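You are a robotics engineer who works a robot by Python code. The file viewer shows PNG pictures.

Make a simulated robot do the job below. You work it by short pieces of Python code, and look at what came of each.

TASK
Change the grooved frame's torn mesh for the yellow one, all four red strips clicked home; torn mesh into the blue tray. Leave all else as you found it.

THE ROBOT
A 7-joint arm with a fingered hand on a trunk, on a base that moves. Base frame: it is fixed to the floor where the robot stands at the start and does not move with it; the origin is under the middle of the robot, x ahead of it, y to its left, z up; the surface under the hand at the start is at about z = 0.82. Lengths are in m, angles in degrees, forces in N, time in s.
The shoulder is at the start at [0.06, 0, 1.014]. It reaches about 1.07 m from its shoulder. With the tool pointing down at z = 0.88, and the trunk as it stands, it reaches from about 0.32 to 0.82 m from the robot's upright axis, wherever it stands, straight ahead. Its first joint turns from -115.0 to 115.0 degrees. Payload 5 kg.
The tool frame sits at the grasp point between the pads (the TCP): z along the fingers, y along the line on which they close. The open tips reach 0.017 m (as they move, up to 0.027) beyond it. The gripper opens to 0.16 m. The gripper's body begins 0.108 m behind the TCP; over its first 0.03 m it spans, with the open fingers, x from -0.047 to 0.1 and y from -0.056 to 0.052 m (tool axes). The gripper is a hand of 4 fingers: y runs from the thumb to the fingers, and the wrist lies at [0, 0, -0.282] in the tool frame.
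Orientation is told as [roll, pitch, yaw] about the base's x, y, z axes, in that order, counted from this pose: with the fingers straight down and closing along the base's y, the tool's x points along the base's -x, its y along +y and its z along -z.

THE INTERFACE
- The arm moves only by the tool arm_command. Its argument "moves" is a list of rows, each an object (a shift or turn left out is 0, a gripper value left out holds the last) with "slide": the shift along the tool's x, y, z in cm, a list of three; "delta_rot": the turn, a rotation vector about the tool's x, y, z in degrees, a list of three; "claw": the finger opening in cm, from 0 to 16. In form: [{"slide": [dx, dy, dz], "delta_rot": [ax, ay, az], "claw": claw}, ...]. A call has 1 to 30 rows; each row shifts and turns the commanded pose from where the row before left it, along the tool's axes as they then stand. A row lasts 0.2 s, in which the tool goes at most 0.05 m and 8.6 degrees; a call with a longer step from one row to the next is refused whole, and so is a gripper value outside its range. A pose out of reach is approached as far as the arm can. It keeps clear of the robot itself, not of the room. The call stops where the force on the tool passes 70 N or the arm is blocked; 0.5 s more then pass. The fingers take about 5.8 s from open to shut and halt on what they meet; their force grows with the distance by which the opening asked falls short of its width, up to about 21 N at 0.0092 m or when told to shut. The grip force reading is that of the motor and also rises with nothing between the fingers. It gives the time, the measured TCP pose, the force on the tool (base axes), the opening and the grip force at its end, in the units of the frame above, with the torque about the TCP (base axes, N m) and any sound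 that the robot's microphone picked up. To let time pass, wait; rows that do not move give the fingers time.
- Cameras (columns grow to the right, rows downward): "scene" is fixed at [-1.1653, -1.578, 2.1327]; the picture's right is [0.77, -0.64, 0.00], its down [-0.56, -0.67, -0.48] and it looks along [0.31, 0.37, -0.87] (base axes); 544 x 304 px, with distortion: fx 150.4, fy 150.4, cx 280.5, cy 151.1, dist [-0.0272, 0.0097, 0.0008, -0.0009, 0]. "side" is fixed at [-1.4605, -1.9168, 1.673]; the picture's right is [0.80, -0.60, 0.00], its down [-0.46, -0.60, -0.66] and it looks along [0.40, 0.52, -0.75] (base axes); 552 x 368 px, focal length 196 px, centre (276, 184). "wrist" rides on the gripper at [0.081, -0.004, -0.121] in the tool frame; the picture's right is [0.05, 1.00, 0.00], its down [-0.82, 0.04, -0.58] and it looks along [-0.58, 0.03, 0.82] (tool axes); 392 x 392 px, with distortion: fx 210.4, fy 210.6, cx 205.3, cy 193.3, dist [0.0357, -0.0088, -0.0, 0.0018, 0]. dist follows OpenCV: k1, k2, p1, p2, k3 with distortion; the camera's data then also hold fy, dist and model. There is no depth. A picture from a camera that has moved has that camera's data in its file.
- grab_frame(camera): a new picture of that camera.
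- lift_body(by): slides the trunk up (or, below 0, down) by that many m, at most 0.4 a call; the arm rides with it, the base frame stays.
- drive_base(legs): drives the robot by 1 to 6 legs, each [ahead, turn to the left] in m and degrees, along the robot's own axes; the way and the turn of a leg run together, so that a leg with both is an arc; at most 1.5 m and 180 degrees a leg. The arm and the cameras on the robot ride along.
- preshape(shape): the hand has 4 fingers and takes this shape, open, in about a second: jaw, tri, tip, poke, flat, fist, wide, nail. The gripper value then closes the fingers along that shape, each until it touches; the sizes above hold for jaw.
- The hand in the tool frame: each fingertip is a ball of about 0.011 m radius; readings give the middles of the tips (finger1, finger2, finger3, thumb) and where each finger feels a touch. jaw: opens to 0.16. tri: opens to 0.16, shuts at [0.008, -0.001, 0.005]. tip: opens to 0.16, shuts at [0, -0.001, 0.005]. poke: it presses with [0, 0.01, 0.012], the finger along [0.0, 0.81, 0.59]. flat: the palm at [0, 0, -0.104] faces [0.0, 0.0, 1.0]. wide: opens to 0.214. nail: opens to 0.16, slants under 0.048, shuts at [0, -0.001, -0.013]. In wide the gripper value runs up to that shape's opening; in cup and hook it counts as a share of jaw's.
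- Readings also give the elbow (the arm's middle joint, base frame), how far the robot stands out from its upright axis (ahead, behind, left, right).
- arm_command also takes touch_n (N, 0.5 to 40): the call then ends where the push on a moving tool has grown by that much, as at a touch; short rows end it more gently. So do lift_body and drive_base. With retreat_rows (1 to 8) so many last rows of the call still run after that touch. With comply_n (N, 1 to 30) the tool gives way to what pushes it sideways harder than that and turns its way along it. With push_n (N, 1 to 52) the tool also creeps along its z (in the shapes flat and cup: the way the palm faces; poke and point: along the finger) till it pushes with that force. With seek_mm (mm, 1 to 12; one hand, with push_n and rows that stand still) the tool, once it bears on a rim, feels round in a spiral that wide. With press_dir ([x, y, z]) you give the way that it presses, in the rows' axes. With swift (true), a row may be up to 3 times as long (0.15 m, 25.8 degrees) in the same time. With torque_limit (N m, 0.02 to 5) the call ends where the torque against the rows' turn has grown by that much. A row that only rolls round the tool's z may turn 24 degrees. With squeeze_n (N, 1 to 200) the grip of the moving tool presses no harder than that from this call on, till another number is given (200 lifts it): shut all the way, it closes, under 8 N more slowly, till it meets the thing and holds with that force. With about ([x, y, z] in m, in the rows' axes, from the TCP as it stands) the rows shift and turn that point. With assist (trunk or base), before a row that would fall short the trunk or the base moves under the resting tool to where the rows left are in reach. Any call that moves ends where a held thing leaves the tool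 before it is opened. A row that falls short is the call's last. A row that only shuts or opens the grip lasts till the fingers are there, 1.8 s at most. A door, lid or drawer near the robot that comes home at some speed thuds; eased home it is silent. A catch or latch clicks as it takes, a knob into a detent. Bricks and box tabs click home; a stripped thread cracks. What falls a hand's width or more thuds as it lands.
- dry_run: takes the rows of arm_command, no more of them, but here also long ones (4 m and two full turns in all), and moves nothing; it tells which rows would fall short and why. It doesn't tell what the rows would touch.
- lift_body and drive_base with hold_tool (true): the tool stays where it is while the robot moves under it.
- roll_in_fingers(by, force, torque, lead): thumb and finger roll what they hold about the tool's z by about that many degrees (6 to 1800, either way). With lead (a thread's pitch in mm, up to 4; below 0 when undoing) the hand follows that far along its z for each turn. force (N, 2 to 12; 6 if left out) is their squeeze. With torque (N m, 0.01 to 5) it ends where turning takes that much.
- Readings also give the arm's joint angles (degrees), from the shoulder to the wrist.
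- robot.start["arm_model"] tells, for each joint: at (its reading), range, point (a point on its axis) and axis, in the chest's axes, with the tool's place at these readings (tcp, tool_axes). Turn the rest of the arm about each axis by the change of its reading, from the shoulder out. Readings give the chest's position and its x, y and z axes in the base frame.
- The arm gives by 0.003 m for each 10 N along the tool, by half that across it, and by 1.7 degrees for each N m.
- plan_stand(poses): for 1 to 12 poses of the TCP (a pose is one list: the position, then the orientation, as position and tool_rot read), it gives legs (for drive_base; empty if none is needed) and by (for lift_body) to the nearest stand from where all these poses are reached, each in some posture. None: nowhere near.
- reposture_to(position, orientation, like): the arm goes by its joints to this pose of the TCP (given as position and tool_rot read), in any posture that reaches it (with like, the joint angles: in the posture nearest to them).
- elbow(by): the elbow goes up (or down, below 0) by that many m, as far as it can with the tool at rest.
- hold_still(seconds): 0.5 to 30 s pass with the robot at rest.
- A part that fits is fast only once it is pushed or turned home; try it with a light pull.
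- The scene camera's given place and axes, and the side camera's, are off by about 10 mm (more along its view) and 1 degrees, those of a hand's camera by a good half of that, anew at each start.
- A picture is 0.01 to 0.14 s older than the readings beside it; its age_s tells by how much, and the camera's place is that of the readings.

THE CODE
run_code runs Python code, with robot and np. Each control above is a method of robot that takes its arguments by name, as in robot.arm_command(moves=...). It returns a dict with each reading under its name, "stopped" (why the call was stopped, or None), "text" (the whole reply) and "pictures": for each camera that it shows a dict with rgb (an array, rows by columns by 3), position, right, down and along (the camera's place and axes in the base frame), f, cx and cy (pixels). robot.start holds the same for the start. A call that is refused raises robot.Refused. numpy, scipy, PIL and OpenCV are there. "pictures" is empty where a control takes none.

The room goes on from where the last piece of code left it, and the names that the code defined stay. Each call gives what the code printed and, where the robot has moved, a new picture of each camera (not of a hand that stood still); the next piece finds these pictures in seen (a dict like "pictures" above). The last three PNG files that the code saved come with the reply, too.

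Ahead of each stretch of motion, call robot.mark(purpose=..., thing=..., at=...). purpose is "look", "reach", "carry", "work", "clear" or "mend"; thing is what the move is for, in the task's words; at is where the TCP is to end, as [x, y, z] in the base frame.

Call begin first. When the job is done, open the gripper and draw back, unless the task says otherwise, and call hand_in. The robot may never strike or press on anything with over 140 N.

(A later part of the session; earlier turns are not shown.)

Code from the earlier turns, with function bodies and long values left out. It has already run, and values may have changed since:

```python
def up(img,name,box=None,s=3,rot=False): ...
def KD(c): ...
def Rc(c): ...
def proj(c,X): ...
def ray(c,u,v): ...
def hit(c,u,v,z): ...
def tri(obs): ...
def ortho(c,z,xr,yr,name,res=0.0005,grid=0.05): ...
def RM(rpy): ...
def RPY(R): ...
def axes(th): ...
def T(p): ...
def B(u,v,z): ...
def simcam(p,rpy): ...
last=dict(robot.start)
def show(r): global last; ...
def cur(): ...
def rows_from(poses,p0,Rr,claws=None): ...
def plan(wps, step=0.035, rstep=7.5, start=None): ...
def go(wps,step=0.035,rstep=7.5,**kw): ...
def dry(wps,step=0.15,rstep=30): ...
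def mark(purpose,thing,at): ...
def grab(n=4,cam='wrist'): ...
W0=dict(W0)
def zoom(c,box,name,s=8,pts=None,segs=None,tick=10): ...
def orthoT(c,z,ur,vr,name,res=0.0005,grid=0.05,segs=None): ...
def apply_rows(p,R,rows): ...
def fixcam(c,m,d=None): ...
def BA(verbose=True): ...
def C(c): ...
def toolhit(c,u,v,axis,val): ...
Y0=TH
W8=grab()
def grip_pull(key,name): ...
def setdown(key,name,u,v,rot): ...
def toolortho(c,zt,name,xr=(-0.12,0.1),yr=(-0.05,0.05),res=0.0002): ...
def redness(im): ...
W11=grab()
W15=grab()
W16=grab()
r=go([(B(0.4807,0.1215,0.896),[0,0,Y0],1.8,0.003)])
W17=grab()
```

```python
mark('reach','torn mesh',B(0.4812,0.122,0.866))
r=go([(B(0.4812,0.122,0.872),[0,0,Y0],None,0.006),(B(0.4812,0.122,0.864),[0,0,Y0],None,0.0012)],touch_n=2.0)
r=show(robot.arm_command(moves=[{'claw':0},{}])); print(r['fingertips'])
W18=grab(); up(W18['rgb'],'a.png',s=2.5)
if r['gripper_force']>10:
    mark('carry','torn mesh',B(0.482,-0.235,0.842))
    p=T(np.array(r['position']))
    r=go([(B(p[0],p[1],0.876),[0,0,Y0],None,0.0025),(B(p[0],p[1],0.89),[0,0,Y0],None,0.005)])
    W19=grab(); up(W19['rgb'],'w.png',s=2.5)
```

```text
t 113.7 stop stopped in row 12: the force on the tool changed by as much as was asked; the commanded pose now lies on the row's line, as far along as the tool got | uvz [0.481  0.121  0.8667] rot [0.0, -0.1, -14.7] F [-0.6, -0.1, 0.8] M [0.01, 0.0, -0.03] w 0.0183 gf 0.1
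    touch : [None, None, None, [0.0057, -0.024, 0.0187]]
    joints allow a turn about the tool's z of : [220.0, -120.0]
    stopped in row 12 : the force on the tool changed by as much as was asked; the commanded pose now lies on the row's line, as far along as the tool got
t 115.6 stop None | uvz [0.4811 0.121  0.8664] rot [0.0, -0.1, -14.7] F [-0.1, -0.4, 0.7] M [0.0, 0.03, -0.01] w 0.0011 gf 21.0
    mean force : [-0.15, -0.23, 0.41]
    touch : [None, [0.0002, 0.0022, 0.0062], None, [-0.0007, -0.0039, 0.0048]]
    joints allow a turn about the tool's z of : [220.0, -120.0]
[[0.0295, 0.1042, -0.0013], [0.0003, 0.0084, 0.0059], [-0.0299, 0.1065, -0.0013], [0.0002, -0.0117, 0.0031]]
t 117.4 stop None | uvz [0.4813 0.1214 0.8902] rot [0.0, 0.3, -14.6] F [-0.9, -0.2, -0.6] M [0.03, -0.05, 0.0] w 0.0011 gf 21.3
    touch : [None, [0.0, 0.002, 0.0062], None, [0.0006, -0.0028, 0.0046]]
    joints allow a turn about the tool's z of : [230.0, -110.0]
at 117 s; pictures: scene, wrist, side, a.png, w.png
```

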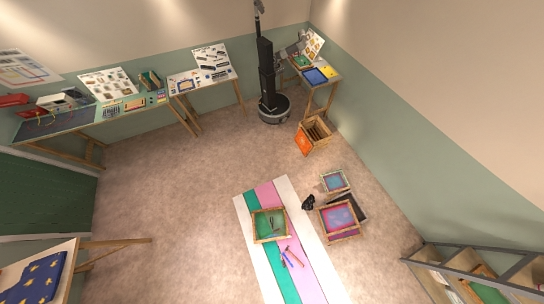

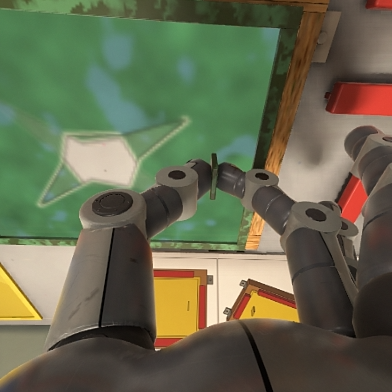

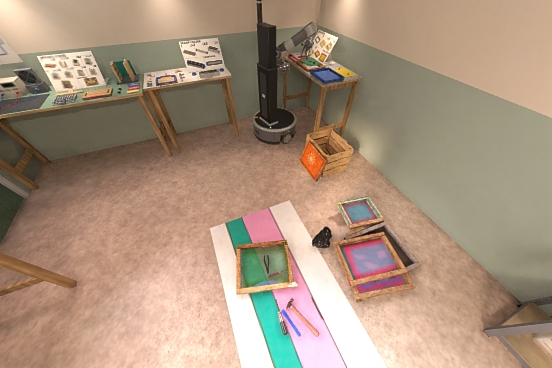

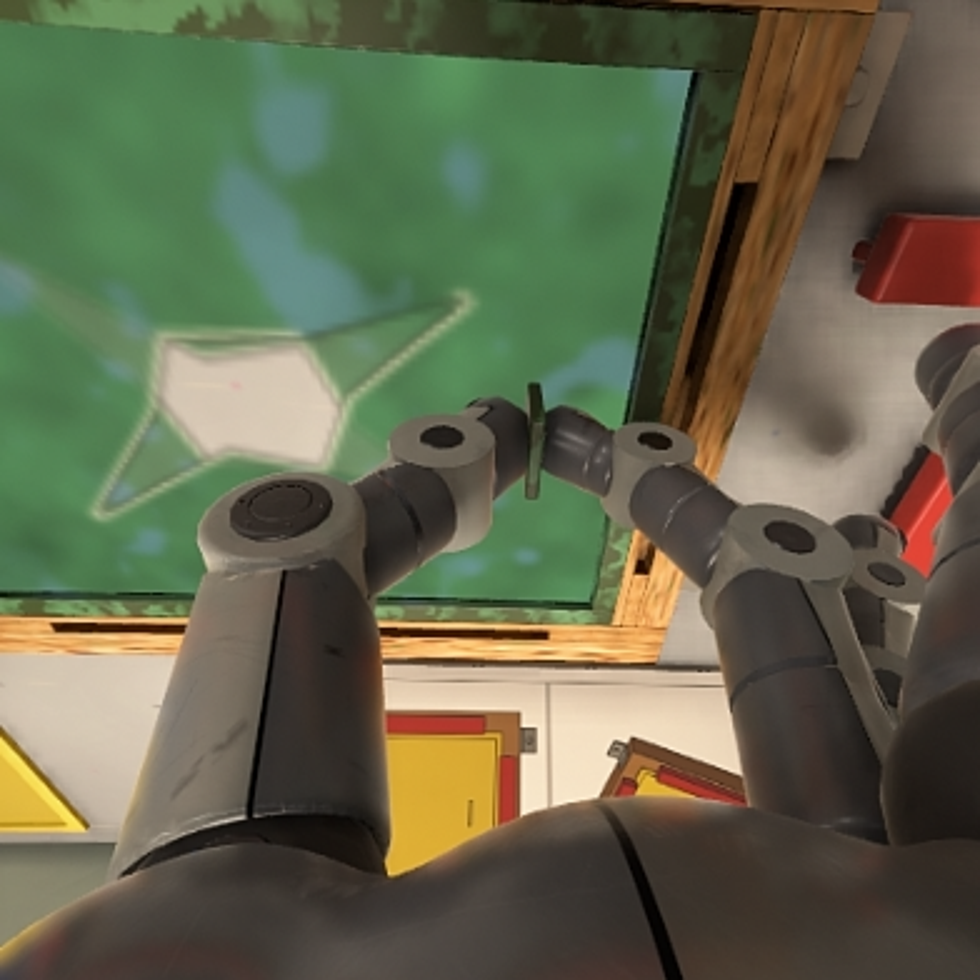

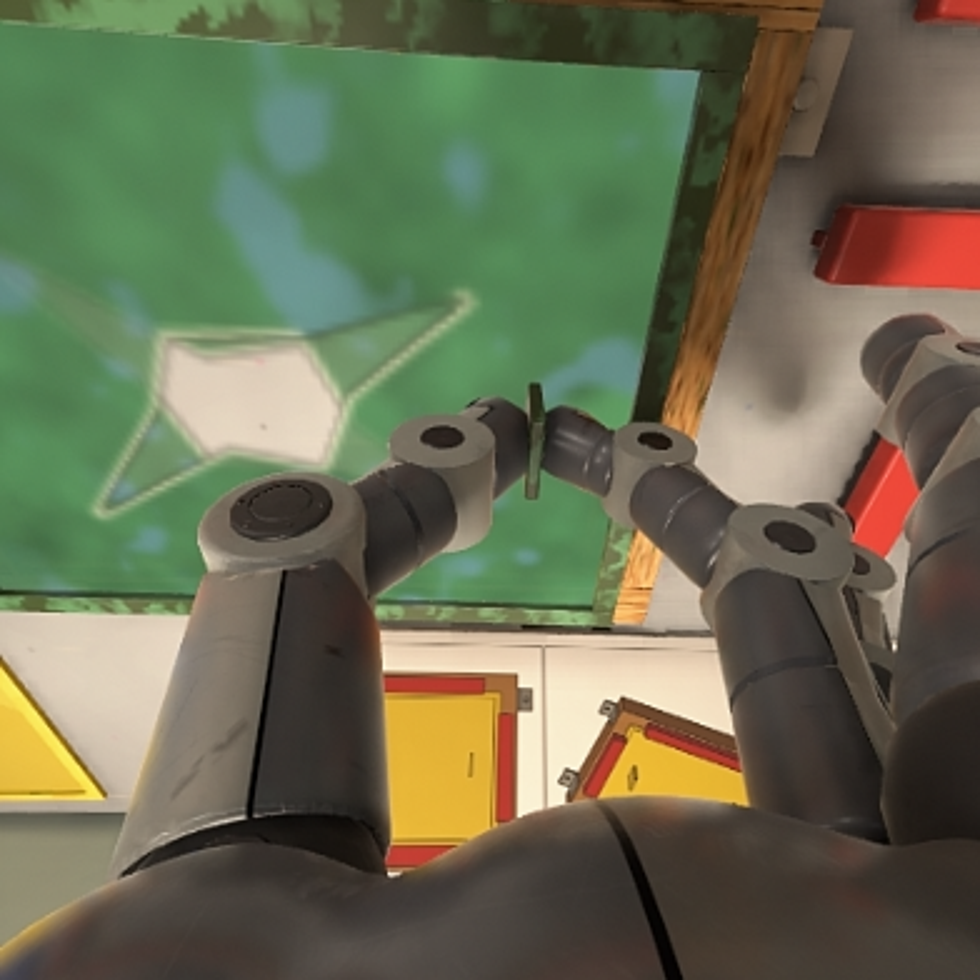

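```python
print(last['fingertips'])
X,e=tri([(C(W0),120.5,124.3),(C(W8),216.8,288)]); print('rim FL',T(X),e)
zr=X[2]
print('W0 rim left',[T(hit(C(W0),*p,zr)).round(4) for p in [(131.5,10),(126.5,70),(122.8,112)]])
print('W0 base left',[T(hit(C(W0),*p,0.8178)).round(4) for p in [(138,5),(132,70),(128,116)]])
print('W0 rim far',[T(hit(C(W0),*p,zr)).round(4) for p in [(0,91),(60,108.3),(110,123)]])
print('W11 rim near',[T(hit(C(W11),*p,zr)).round(4) for p in [(188.5,290),(186.5,330),(240,289.3)]])
orthoT(scene0,zr,(0.25,0.95),(-0.6,0.3),'a.png',res=0.001)
orthoT(side0,zr,(0.25,0.95),(-0.6,0.3),'b.png',res=0.001)
orthoT(C(W0),0.8215,(0.4,0.9),(-0.5,-0.1),'c.png',res=0.0005,grid=0.02);
```

```text
[[0.0299, 0.0951, 0.0037], [-0.0001, 0.0089, 0.0047], [-0.029, 0.0948, 0.0049], [0.0002, -0.0117, 0.0031]]
rim FL [ 0.60771746 -0.16695627  0.8537945 ] [array([-0.1,  0.2]), array([-0.3, -0.1])]
W0 rim left [array([ 0.4669, -0.1645,  0.8538]), array([ 0.5304, -0.1647,  0.8538]), array([ 0.5875, -0.165 ,  0.8538])]
W0 base left [array([ 0.459 , -0.1667,  0.8178]), array([ 0.5343, -0.1665,  0.8178]), array([ 0.604 , -0.1658,  0.8178])]
W0 rim far [array([ 0.6116, -0.3298,  0.8538]), array([ 0.6106, -0.253 ,  0.8538]), array([ 0.6102, -0.1824,  0.8538])]
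W11 rim near [array([ 0.3643, -0.1691,  0.8538]), array([ 0.3629, -0.2895,  0.8538]), array([ 0.4364, -0.1645,  0.8538])]
at 117 s; pictures: a.png, b.png, c.png
```

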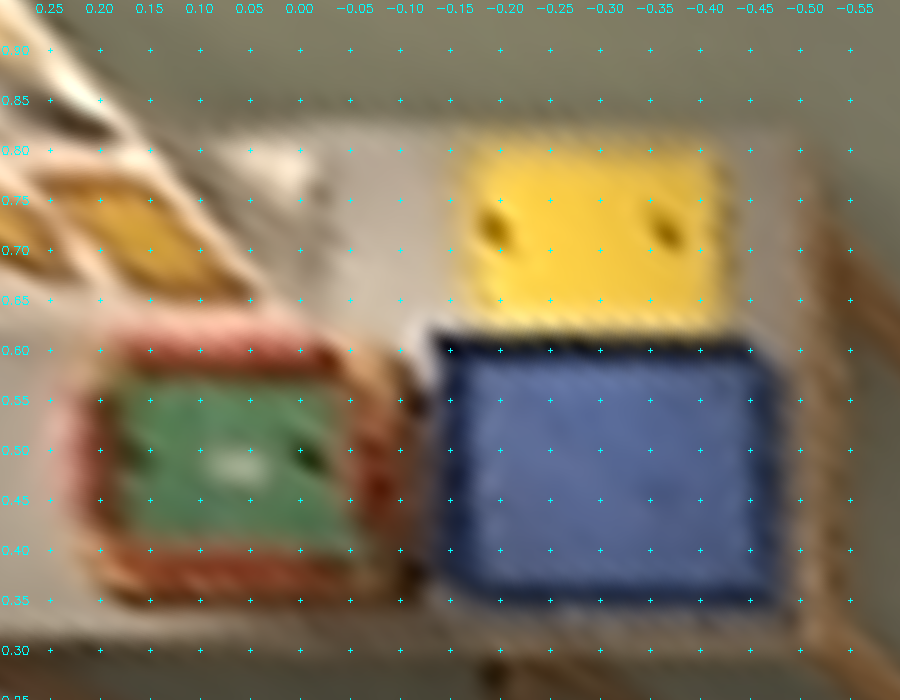

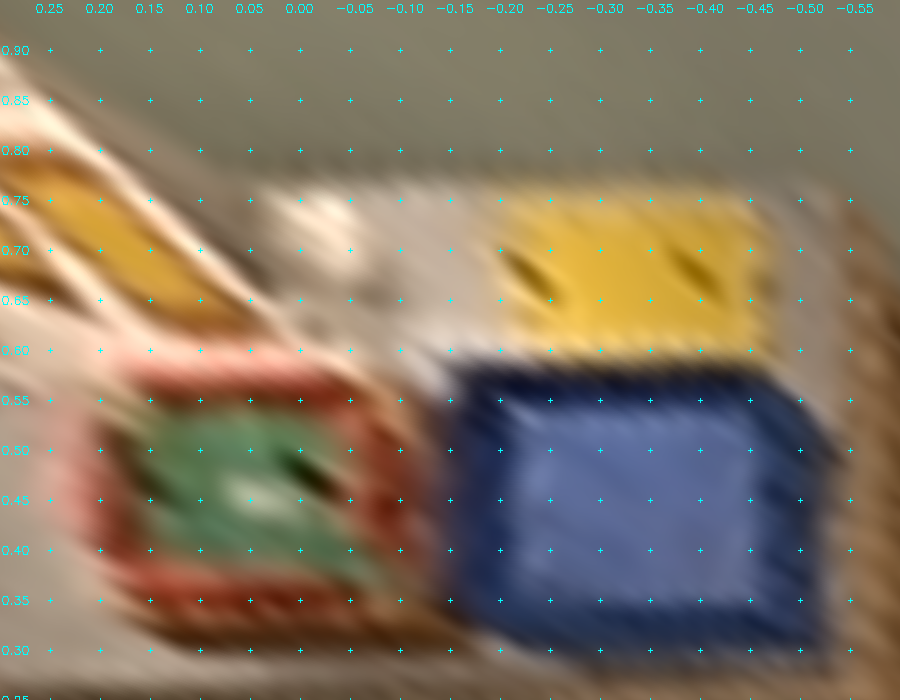

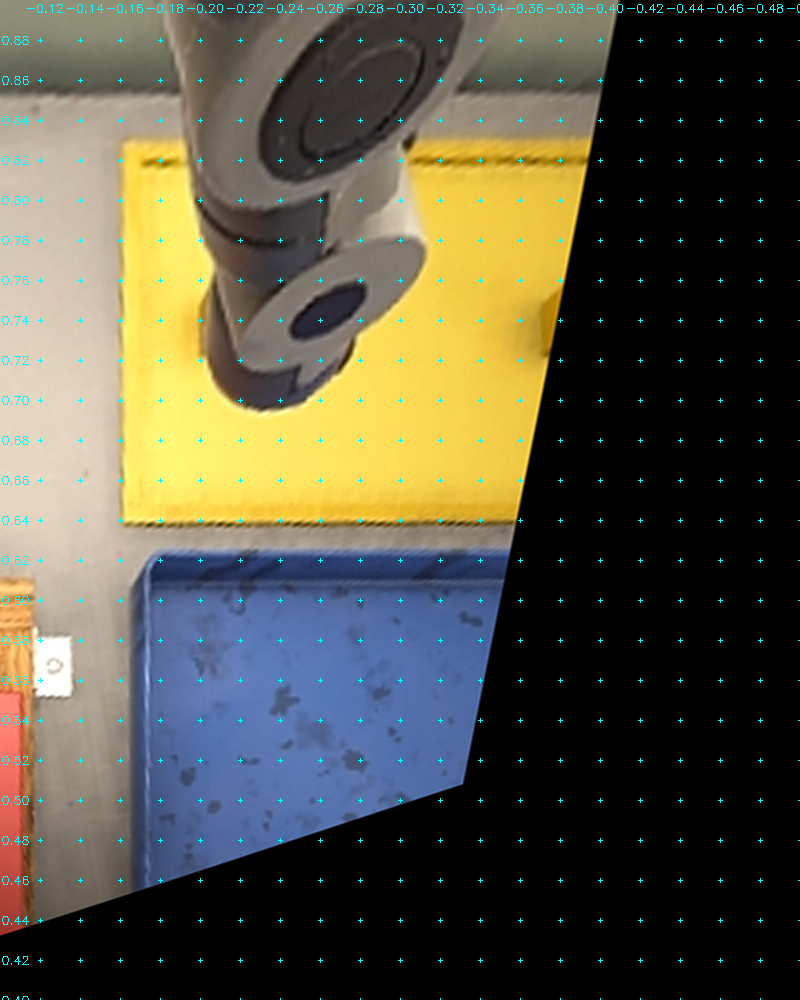

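```python
mark('carry','torn mesh',B(0.487,-0.238,0.847))
r=go([(B(0.4815,0.105,0.907),[0,0,Y0],None,0.012),(B(0.486,-0.21,0.907),[1,0,Y0],None,0.028),(B(0.487,-0.238,0.892),[1.5,0,Y0],None,0.012)])
print(r['joint angles'],r['elbow'],r['fingertips'])
W20=grab(); up(W20['rgb'],'w.png',s=2.5)
S=grab(6,'scene'); orthoT(S,0.8538,(0.25,0.95),(-0.6,0.3),'a.png',res=0.001);
```

```text
t 121.2 stop None | uvz [ 0.4883 -0.237   0.8921] rot [1.3, -0.2, -14.4] F [0.4, 0.7, 0.3] M [0.07, 0.03, -0.01] w 0.0011 gf 21.3
    touch : [None, [0.0, 0.0014, 0.0059], None, [0.0002, -0.0026, 0.0037]]
    joints allow a turn about the tool's z of : [300.0, -60.0]
[104.0, 59.1, 90.2, 107.3, -88.5, 97.2, -104.2] [0.0177, -0.3337, 1.2123] [[0.0299, 0.0951, 0.0037], [-0.0001, 0.0089, 0.0047], [-0.029, 0.0948, 0.0049], [0.0002, -0.0117, 0.0031]]
at 121 s; pictures: scene, wrist, side, w.png, a.png
```

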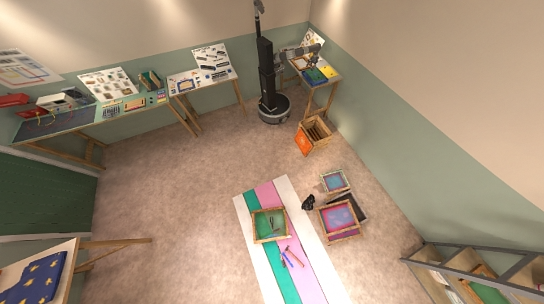

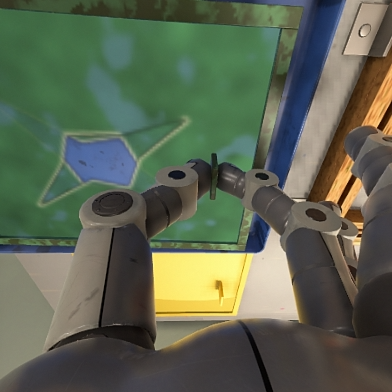

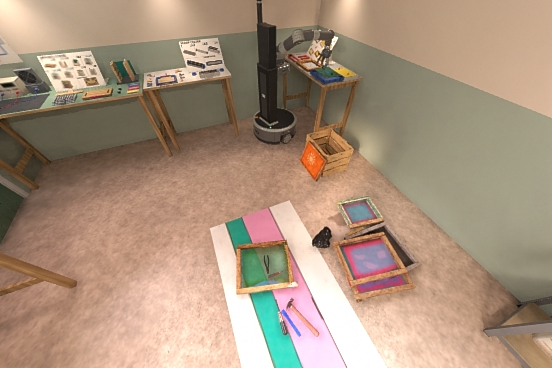

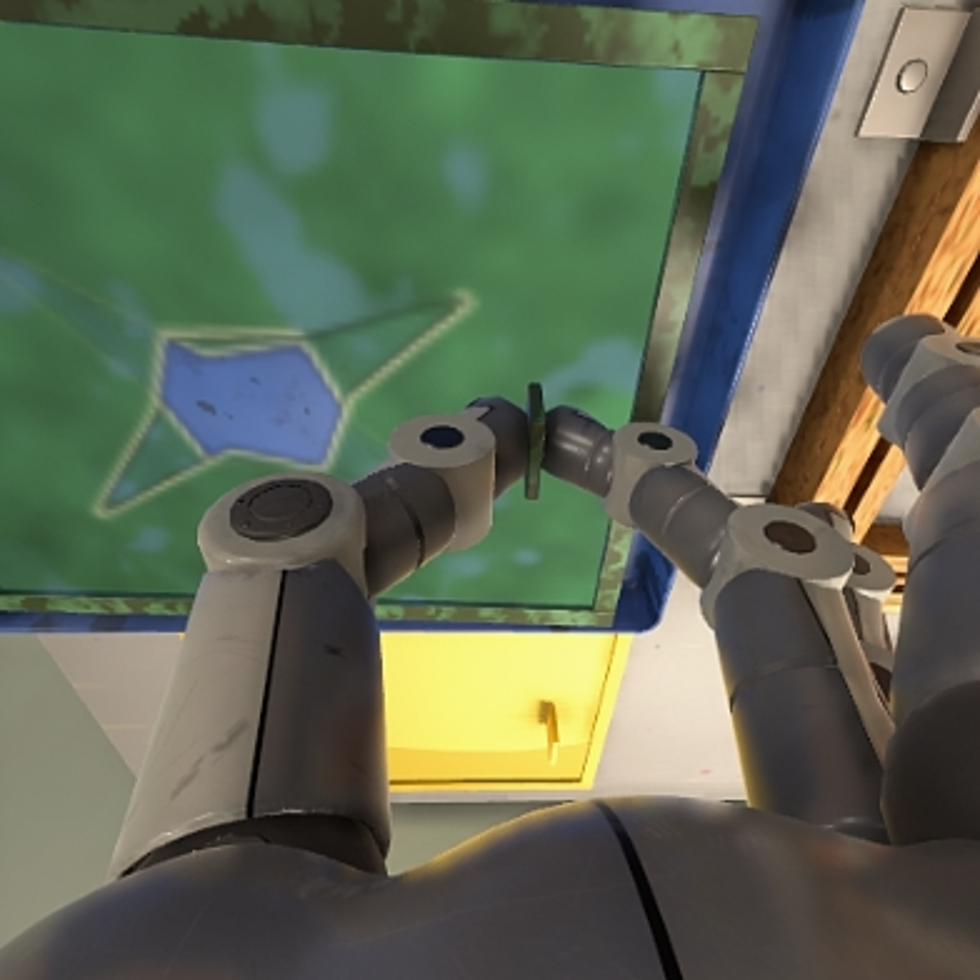

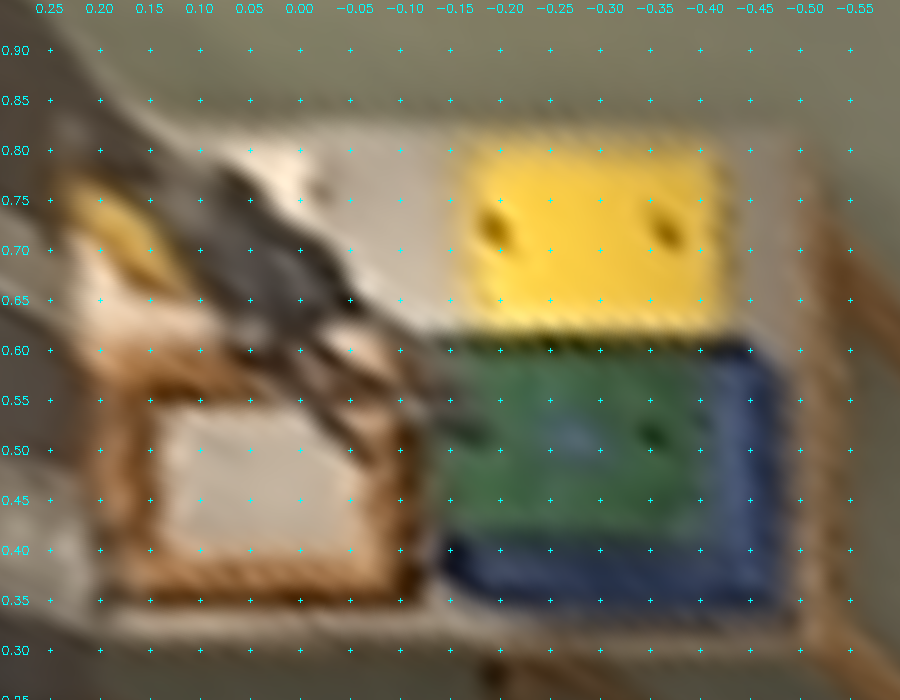

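```python
r=go([(B(0.487,-0.238,0.853),[1.5,0,Y0],None,0.005),(B(0.487,-0.238,0.8465),[1.3,0,Y0],None,0.002)],touch_n=2.5)
W21=grab(); up(W21['rgb'],'a.png',s=2.5)
if r['position'][2]<0.851:
    mark('clear','torn mesh',B(0.487,-0.238,0.89))
    r=show(robot.arm_command(moves=[{'claw':1.8}])); print(r['fingertips'])
    W22=grab(); up(W22['rgb'],'w.png',s=2.5)
```

```text
t 123.9 stop None | uvz [ 0.4853 -0.238   0.8465] rot [1.0, 0.0, -14.5] F [0.6, -0.3, 0.1] M [-0.11, 0.04, 0.0] w 0.001 gf 20.9
    touch : [None, [0.0009, 0.0023, 0.0052], None, [-0.0005, -0.0044, 0.0076]]
    joints allow a turn about the tool's z of : [270.0, -70.0]
t 125.4 stop None | uvz [ 0.4847 -0.2372  0.8477] rot [1.0, -0.1, -14.4] F [0.2, 0.8, 1.3] M [-0.04, 0.03, 0.01] w 0.0188 gf 0.1
    mean force : [-0.06, 0.24, 0.8]
    touch : [None, None, None, [0.0008, -0.0252, 0.019]]
    joints allow a turn about the tool's z of : [270.0, -70.0]
[[0.0308, 0.1243, -0.0137], [0.0001, 0.0185, 0.0061], [-0.0303, 0.1237, -0.0148], [0.0006, -0.0221, 0.004]]
at 125 s; pictures: scene, wrist, side, a.png, w.png
```

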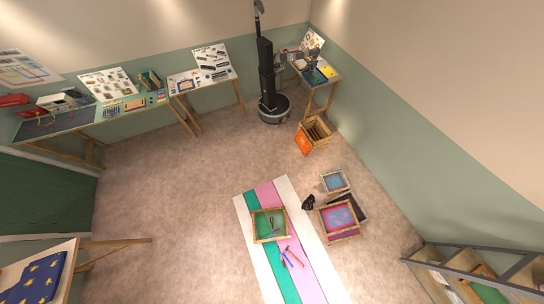

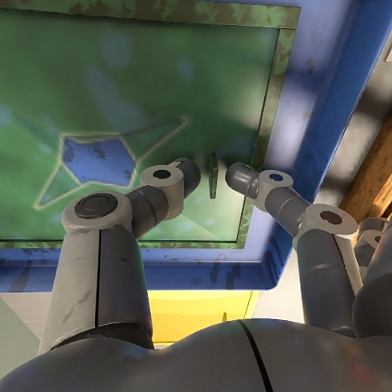

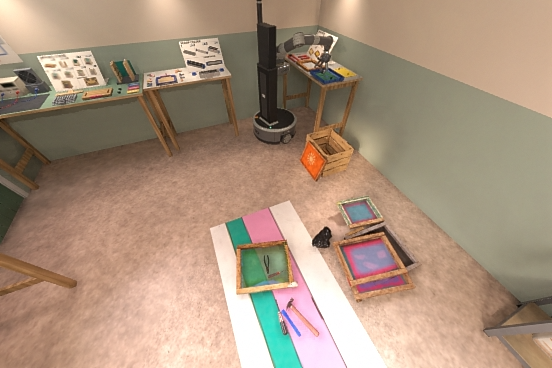

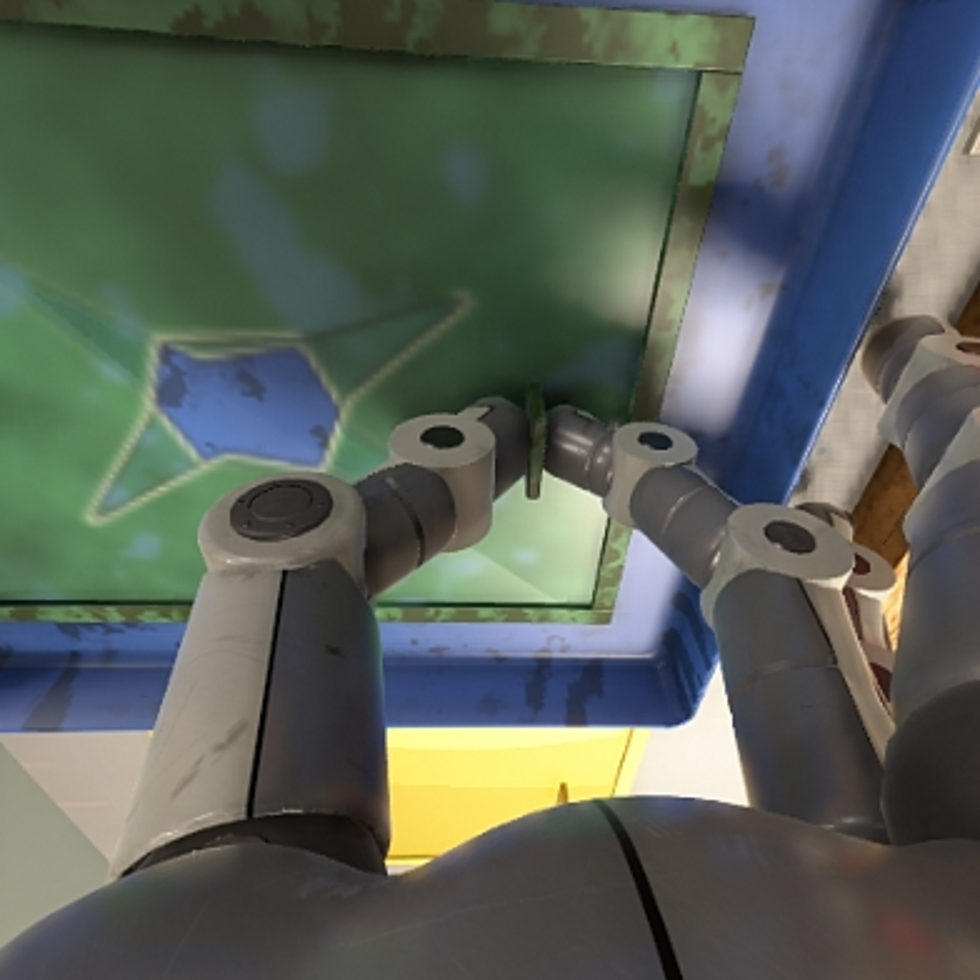

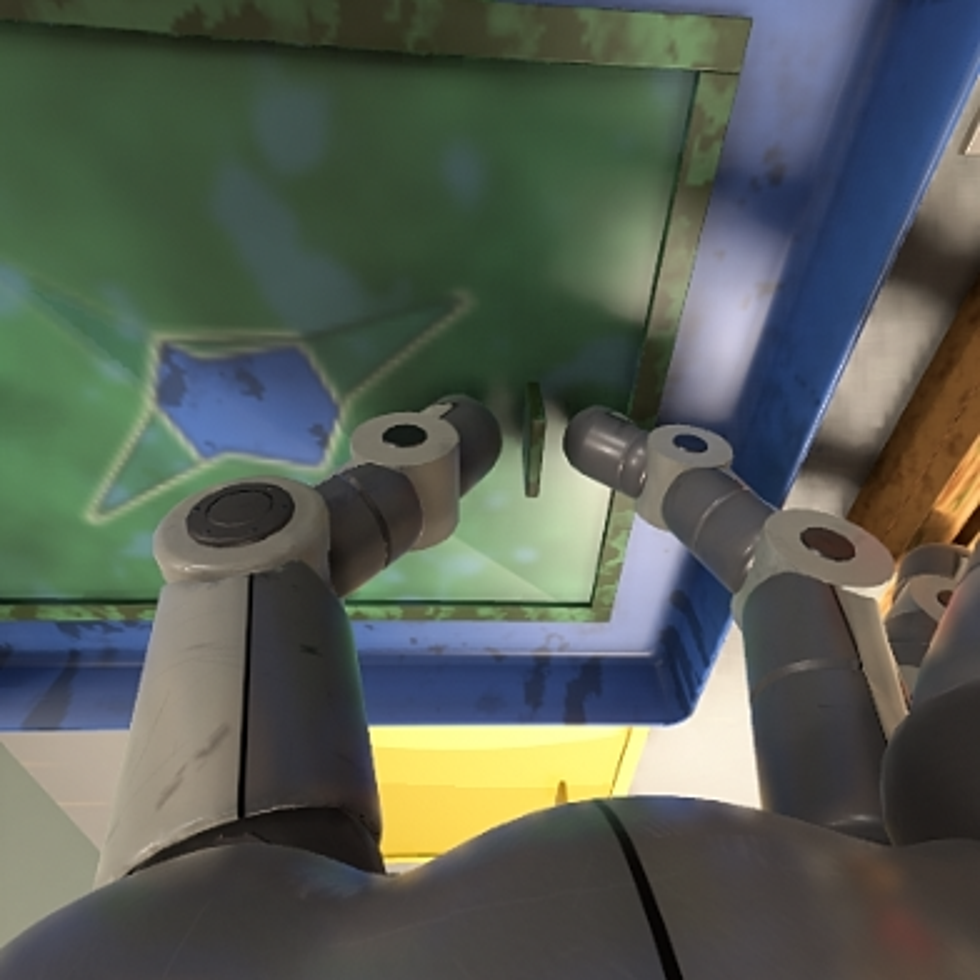

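```python
wps=[(B(0.485,-0.2375,0.885),[0.5,0,Y0],1.8,0.014),(B(0.51,-0.233,0.903),[0,0,Y0]),(B(0.71,-0.204,0.898),[0,0,Y0]),(B(0.734,-0.201,0.875),[0,0,Y0],None,0.014)]
print(robot.dry_run(moves=plan(wps+[(B(0.734,-0.201,0.84),None)],0.15,30))['text'])
r=go(wps[:1])
mark('reach','yellow mesh',B(0.734,-0.201,0.842))
r=go(wps[1:])
print(r['joint angles'],r['elbow'])
W23=grab(); up(W23['rgb'],'w.png',s=3)
orthoT(C(W23),0.8225,(0.61,0.87),(-0.42,-0.13),'b.png',res=0.00027,grid=0.02);
```

```text
every row is in reach
fingertips at the last pose, as now bent (base frame): [[0.663, -0.254, 0.853], [0.666, -0.363, 0.832], [0.721, -0.27, 0.853], [0.655, -0.403, 0.834]]
t 126.5 stop None | uvz [ 0.4875 -0.2384  0.884 ] rot [0.7, 0.2, -15.0] F [-0.2, 0.6, -0.3] M [-0.03, 0.0, 0.01] w 0.018 gf 0.1
    joints allow a turn about the tool's z of : [270.0, -60.0]
t 128.9 stop None | uvz [ 0.7337 -0.2015  0.8754] rot [0.0, 0.2, -14.3] F [-0.1, -0.4, -0.6] M [-0.01, 0.04, 0.0] w 0.018 gf 0.1
    joints allow a turn about the tool's z of : [290.0, -50.0]
[60.0, 67.1, 71.1, 56.8, -94.6, 106.7, -117.1] [0.2735, -0.2912, 1.1499]
at 129 s; pictures: scene, wrist, side, w.png, b.png
```

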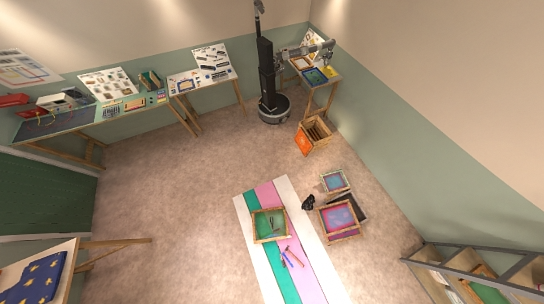

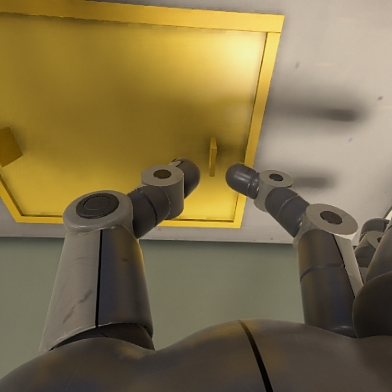

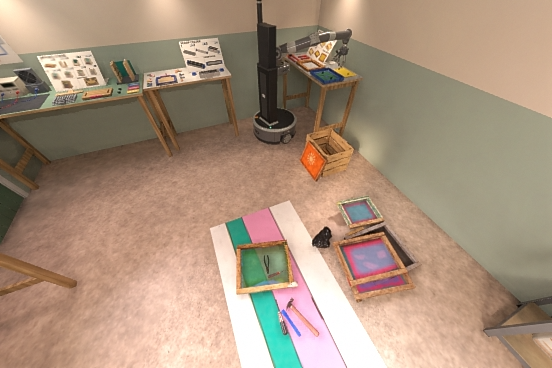

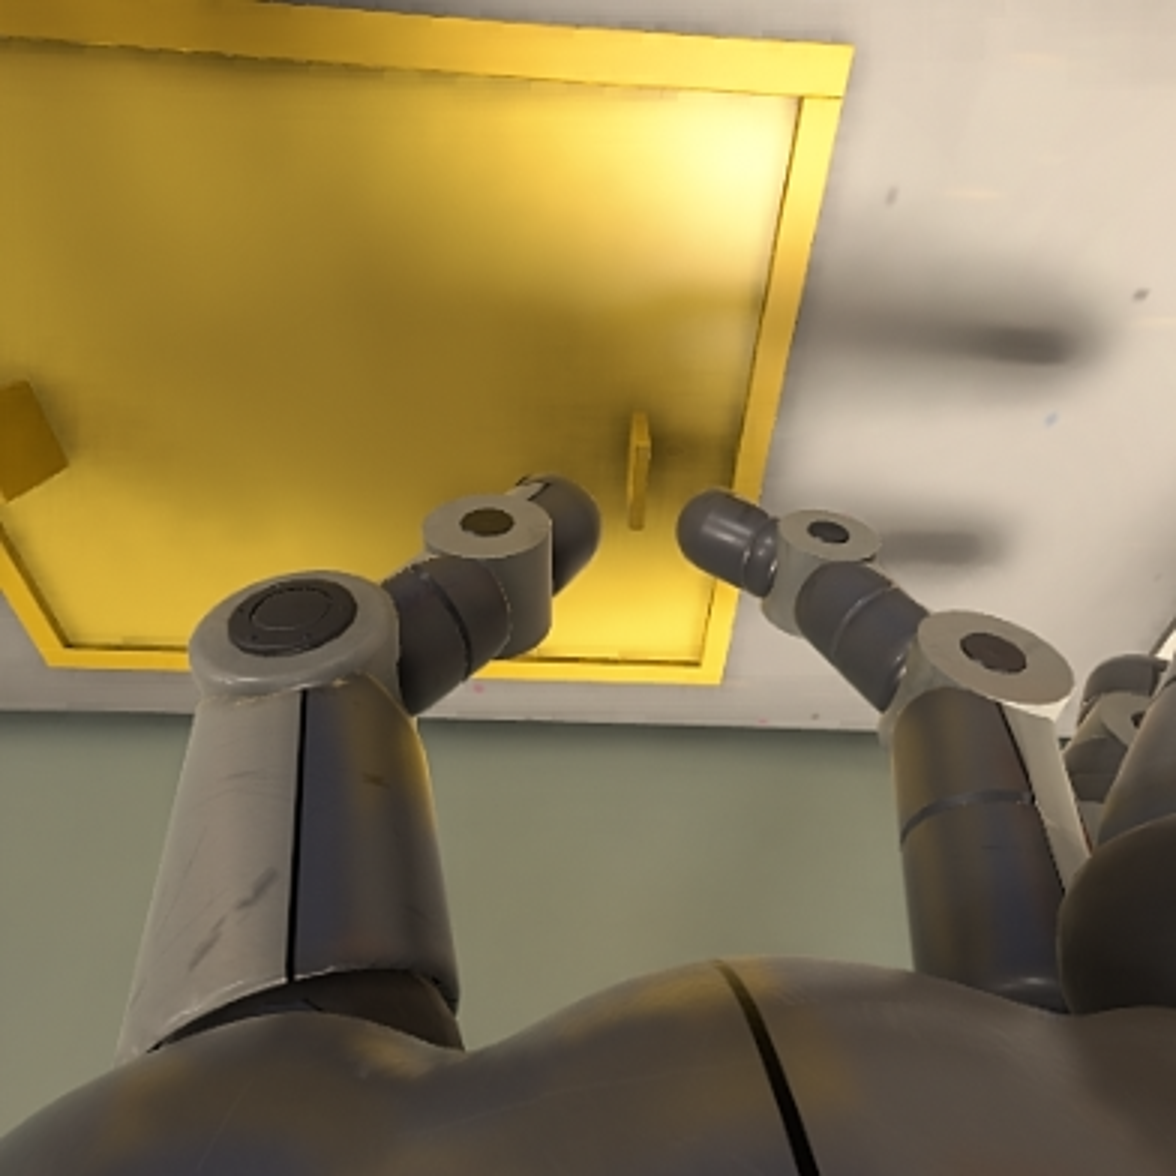

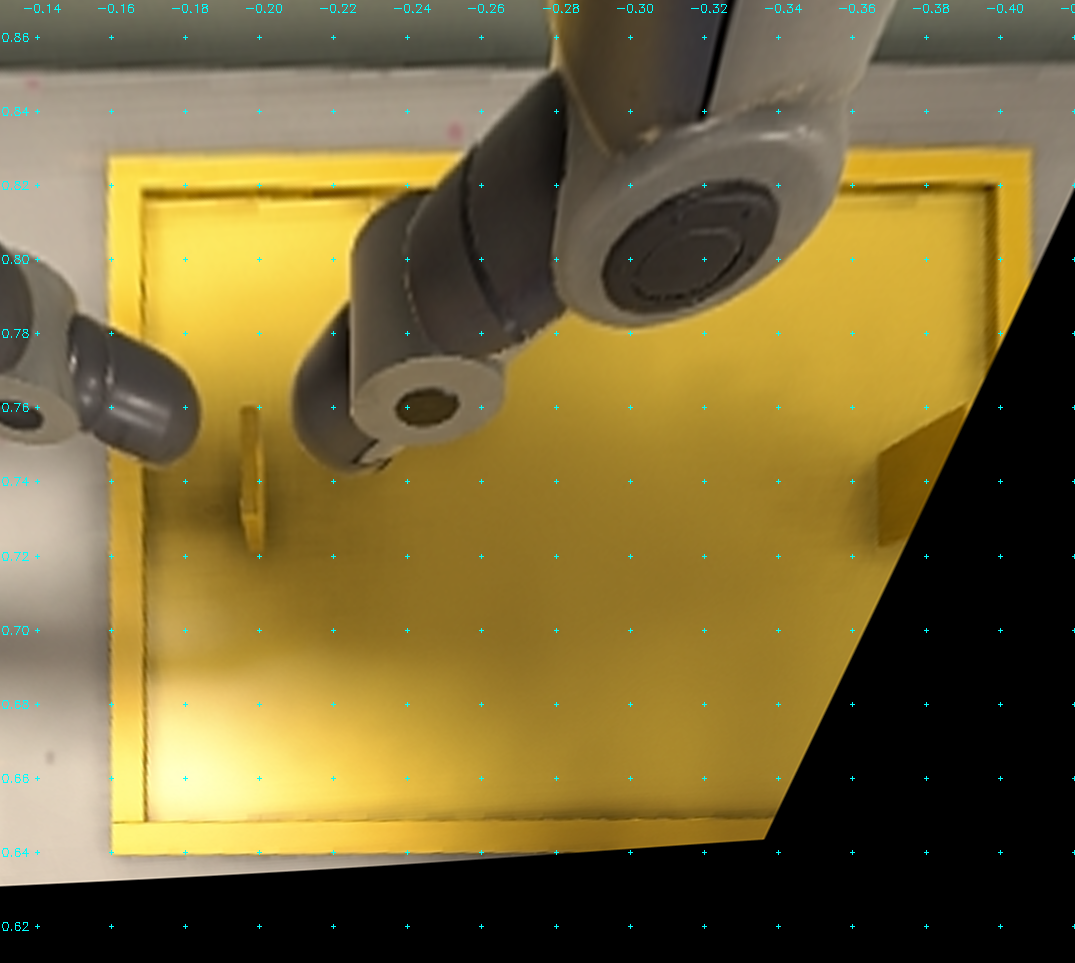

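```python
r=go([(B(0.7335,-0.199,0.848),[0,0,-14.4],None,0.006),(B(0.7335,-0.199,0.837),[0,0,-14.4],None,0.0012)],touch_n=2.0)
r=show(robot.arm_command(moves=[{'claw':0},{}])); print(r['fingertips'])
W24=grab(); up(W24['rgb'],'a.png',s=2.5)
if r['gripper_force']>10:
    mark('carry','yellow mesh',B(0.481,0.1205,0.8665))
    p=T(np.array(r['position']))
    r=go([(B(p[0],p[1],0.852),[0,0,-14.4],None,0.003),(B(p[0],p[1],0.88),[0,0,-14.4],None,0.008)])
    W25=grab(); up(W25['rgb'],'w.png',s=2.5)
```

```text
t 131.9 stop stopped in row 12: the force on the tool changed by as much as was asked; the commanded pose now lies on the row's line, as far along as the tool got | uvz [ 0.7337 -0.1985  0.8425] rot [0.0, -0.2, -14.4] F [0.1, -0.6, 0.9] M [-0.03, 0.0, -0.03] w 0.0181 gf 0.0
    touch : [None, None, None, [0.0025, -0.0244, 0.019]]
    joints allow a turn about the tool's z of : [290.0, -50.0]
    stopped in row 12 : the force on the tool changed by as much as was asked; the commanded pose now lies on the row's line, as far along as the tool got
t 133.6 stop None | uvz [ 0.7335 -0.1985  0.8431] rot [0.0, -0.2, -14.4] F [-0.6, 0.2, 0.6] M [0.0, 0.0, -0.01] w 0.0001 gf 21.5
    mean force : [0.11, -0.21, 0.81]
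    touch : [None, [0.0004, 0.0018, 0.0059], None, [-0.0004, -0.0032, 0.005]]
    joints allow a turn about the tool's z of : [290.0, -50.0]
[[0.0301, 0.1081, -0.002], [-0.0003, 0.0087, 0.0058], [-0.0297, 0.1086, -0.0022], [0.0, -0.0124, 0.0028]]
t 135.5 stop None | uvz [ 0.7317 -0.1982  0.8807] rot [0.1, -0.2, -14.4] F [0.0, 0.5, -0.3] M [0.05, -0.01, 0.02] w 0.0001 gf 21.0
    touch : [None, [-0.0005, 0.0017, 0.0059], None, [0.0002, -0.0039, 0.004]]
    joints allow a turn about the tool's z of : [290.0, -50.0]
at 135 s; pictures: scene, wrist, side, a.png, w.png
```

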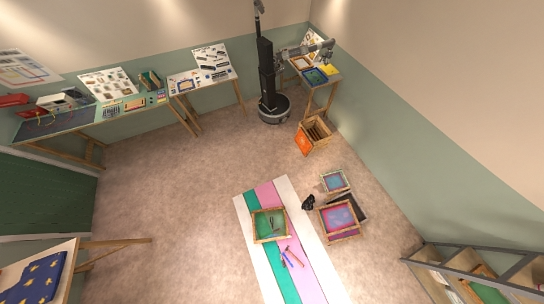

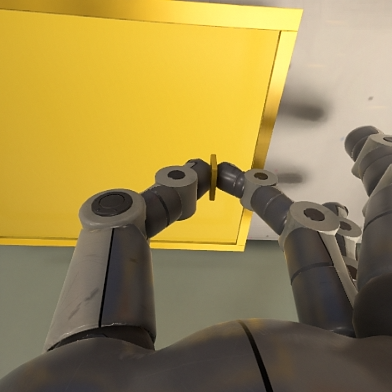

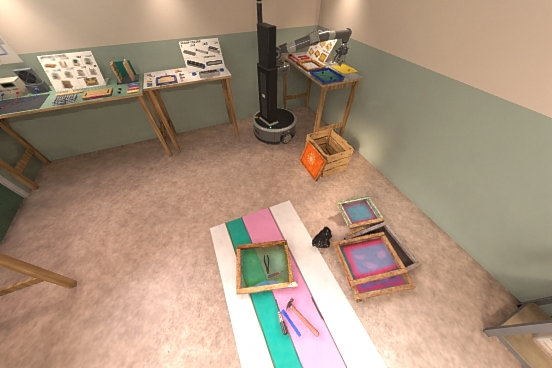

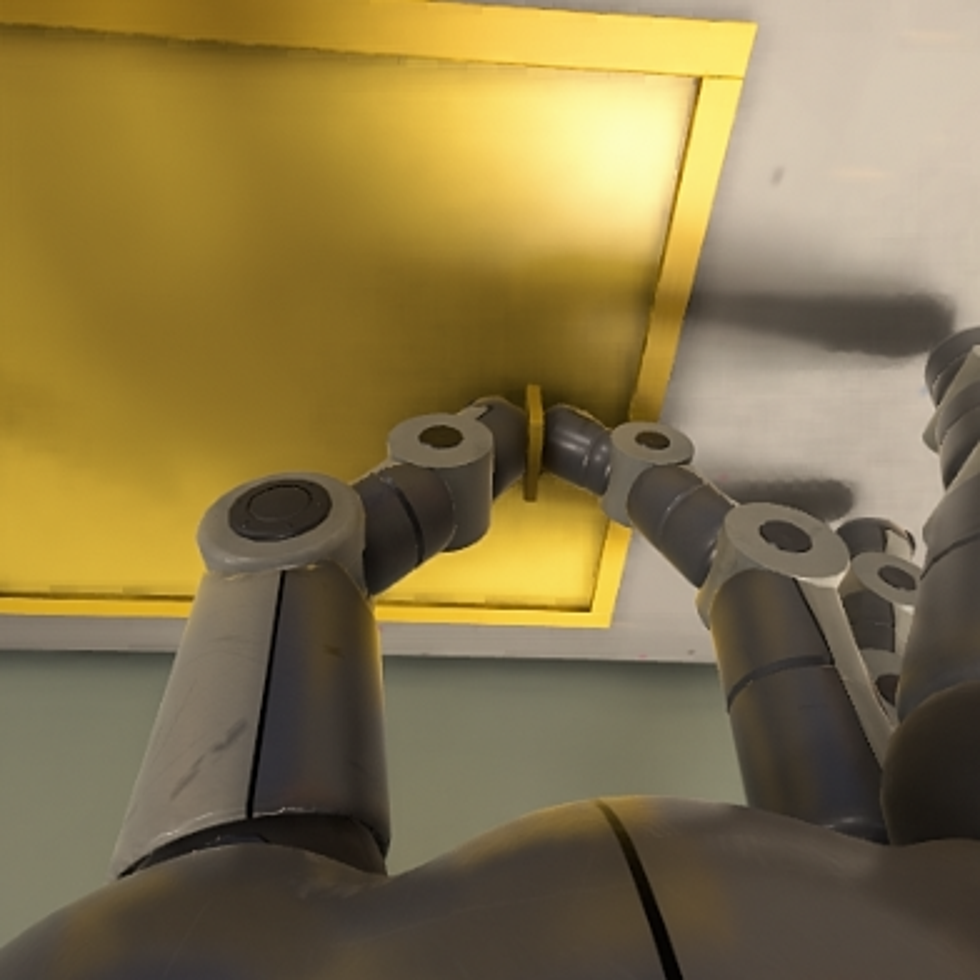

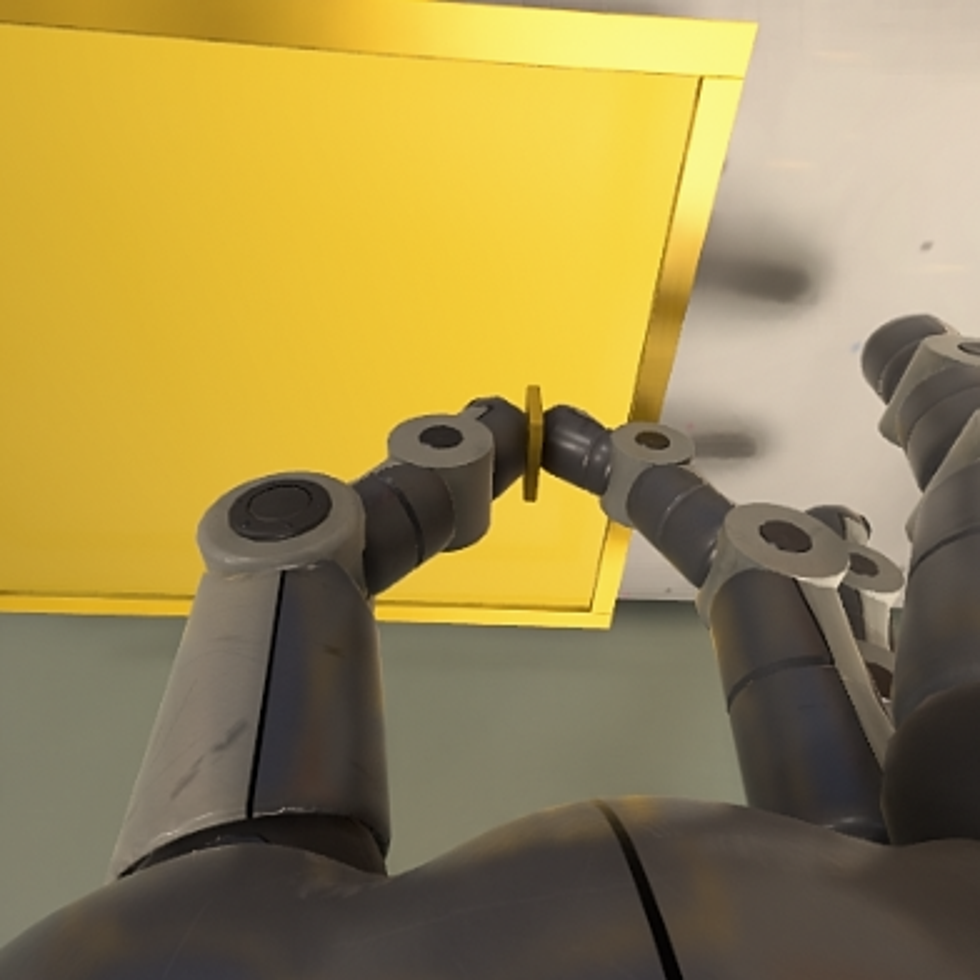

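```python
r=go([(B(0.715,-0.197,0.902),[0,0,Y0],None,0.014),(B(0.56,-0.165,0.905),None,None,0.028),(B(0.505,-0.115,0.905),None,None,0.028),(B(0.484,-0.04,0.903),None,None,0.028),(B(0.481,0.10,0.893),None,None,0.028),(B(0.4805,0.1202,0.886),None,None,0.011),(B(0.4805,0.1202,0.878),None,None,0.004)])
print(r['joint angles'],r['elbow'])
W26=grab(); up(W26['rgb'],'w.png',s=3)
```

```text
t 140.6 stop None | uvz [0.4842 0.1192 0.8779] rot [-0.1, 0.2, -14.9] F [-0.6, 0.2, 0.1] M [0.07, -0.01, 0.0] w 0.0001 gf 21.0
    touch : [None, [0.0002, 0.0023, 0.0064], None, [0.0004, -0.0028, 0.0035]]
    joints allow a turn about the tool's z of : [250.0, -120.0]
[67.0, 55.3, 92.9, 119.3, -84.5, 90.5, -52.9] [0.2191, -0.2759, 1.2352]
at 141 s; pictures: scene, wrist, side, w.png
```

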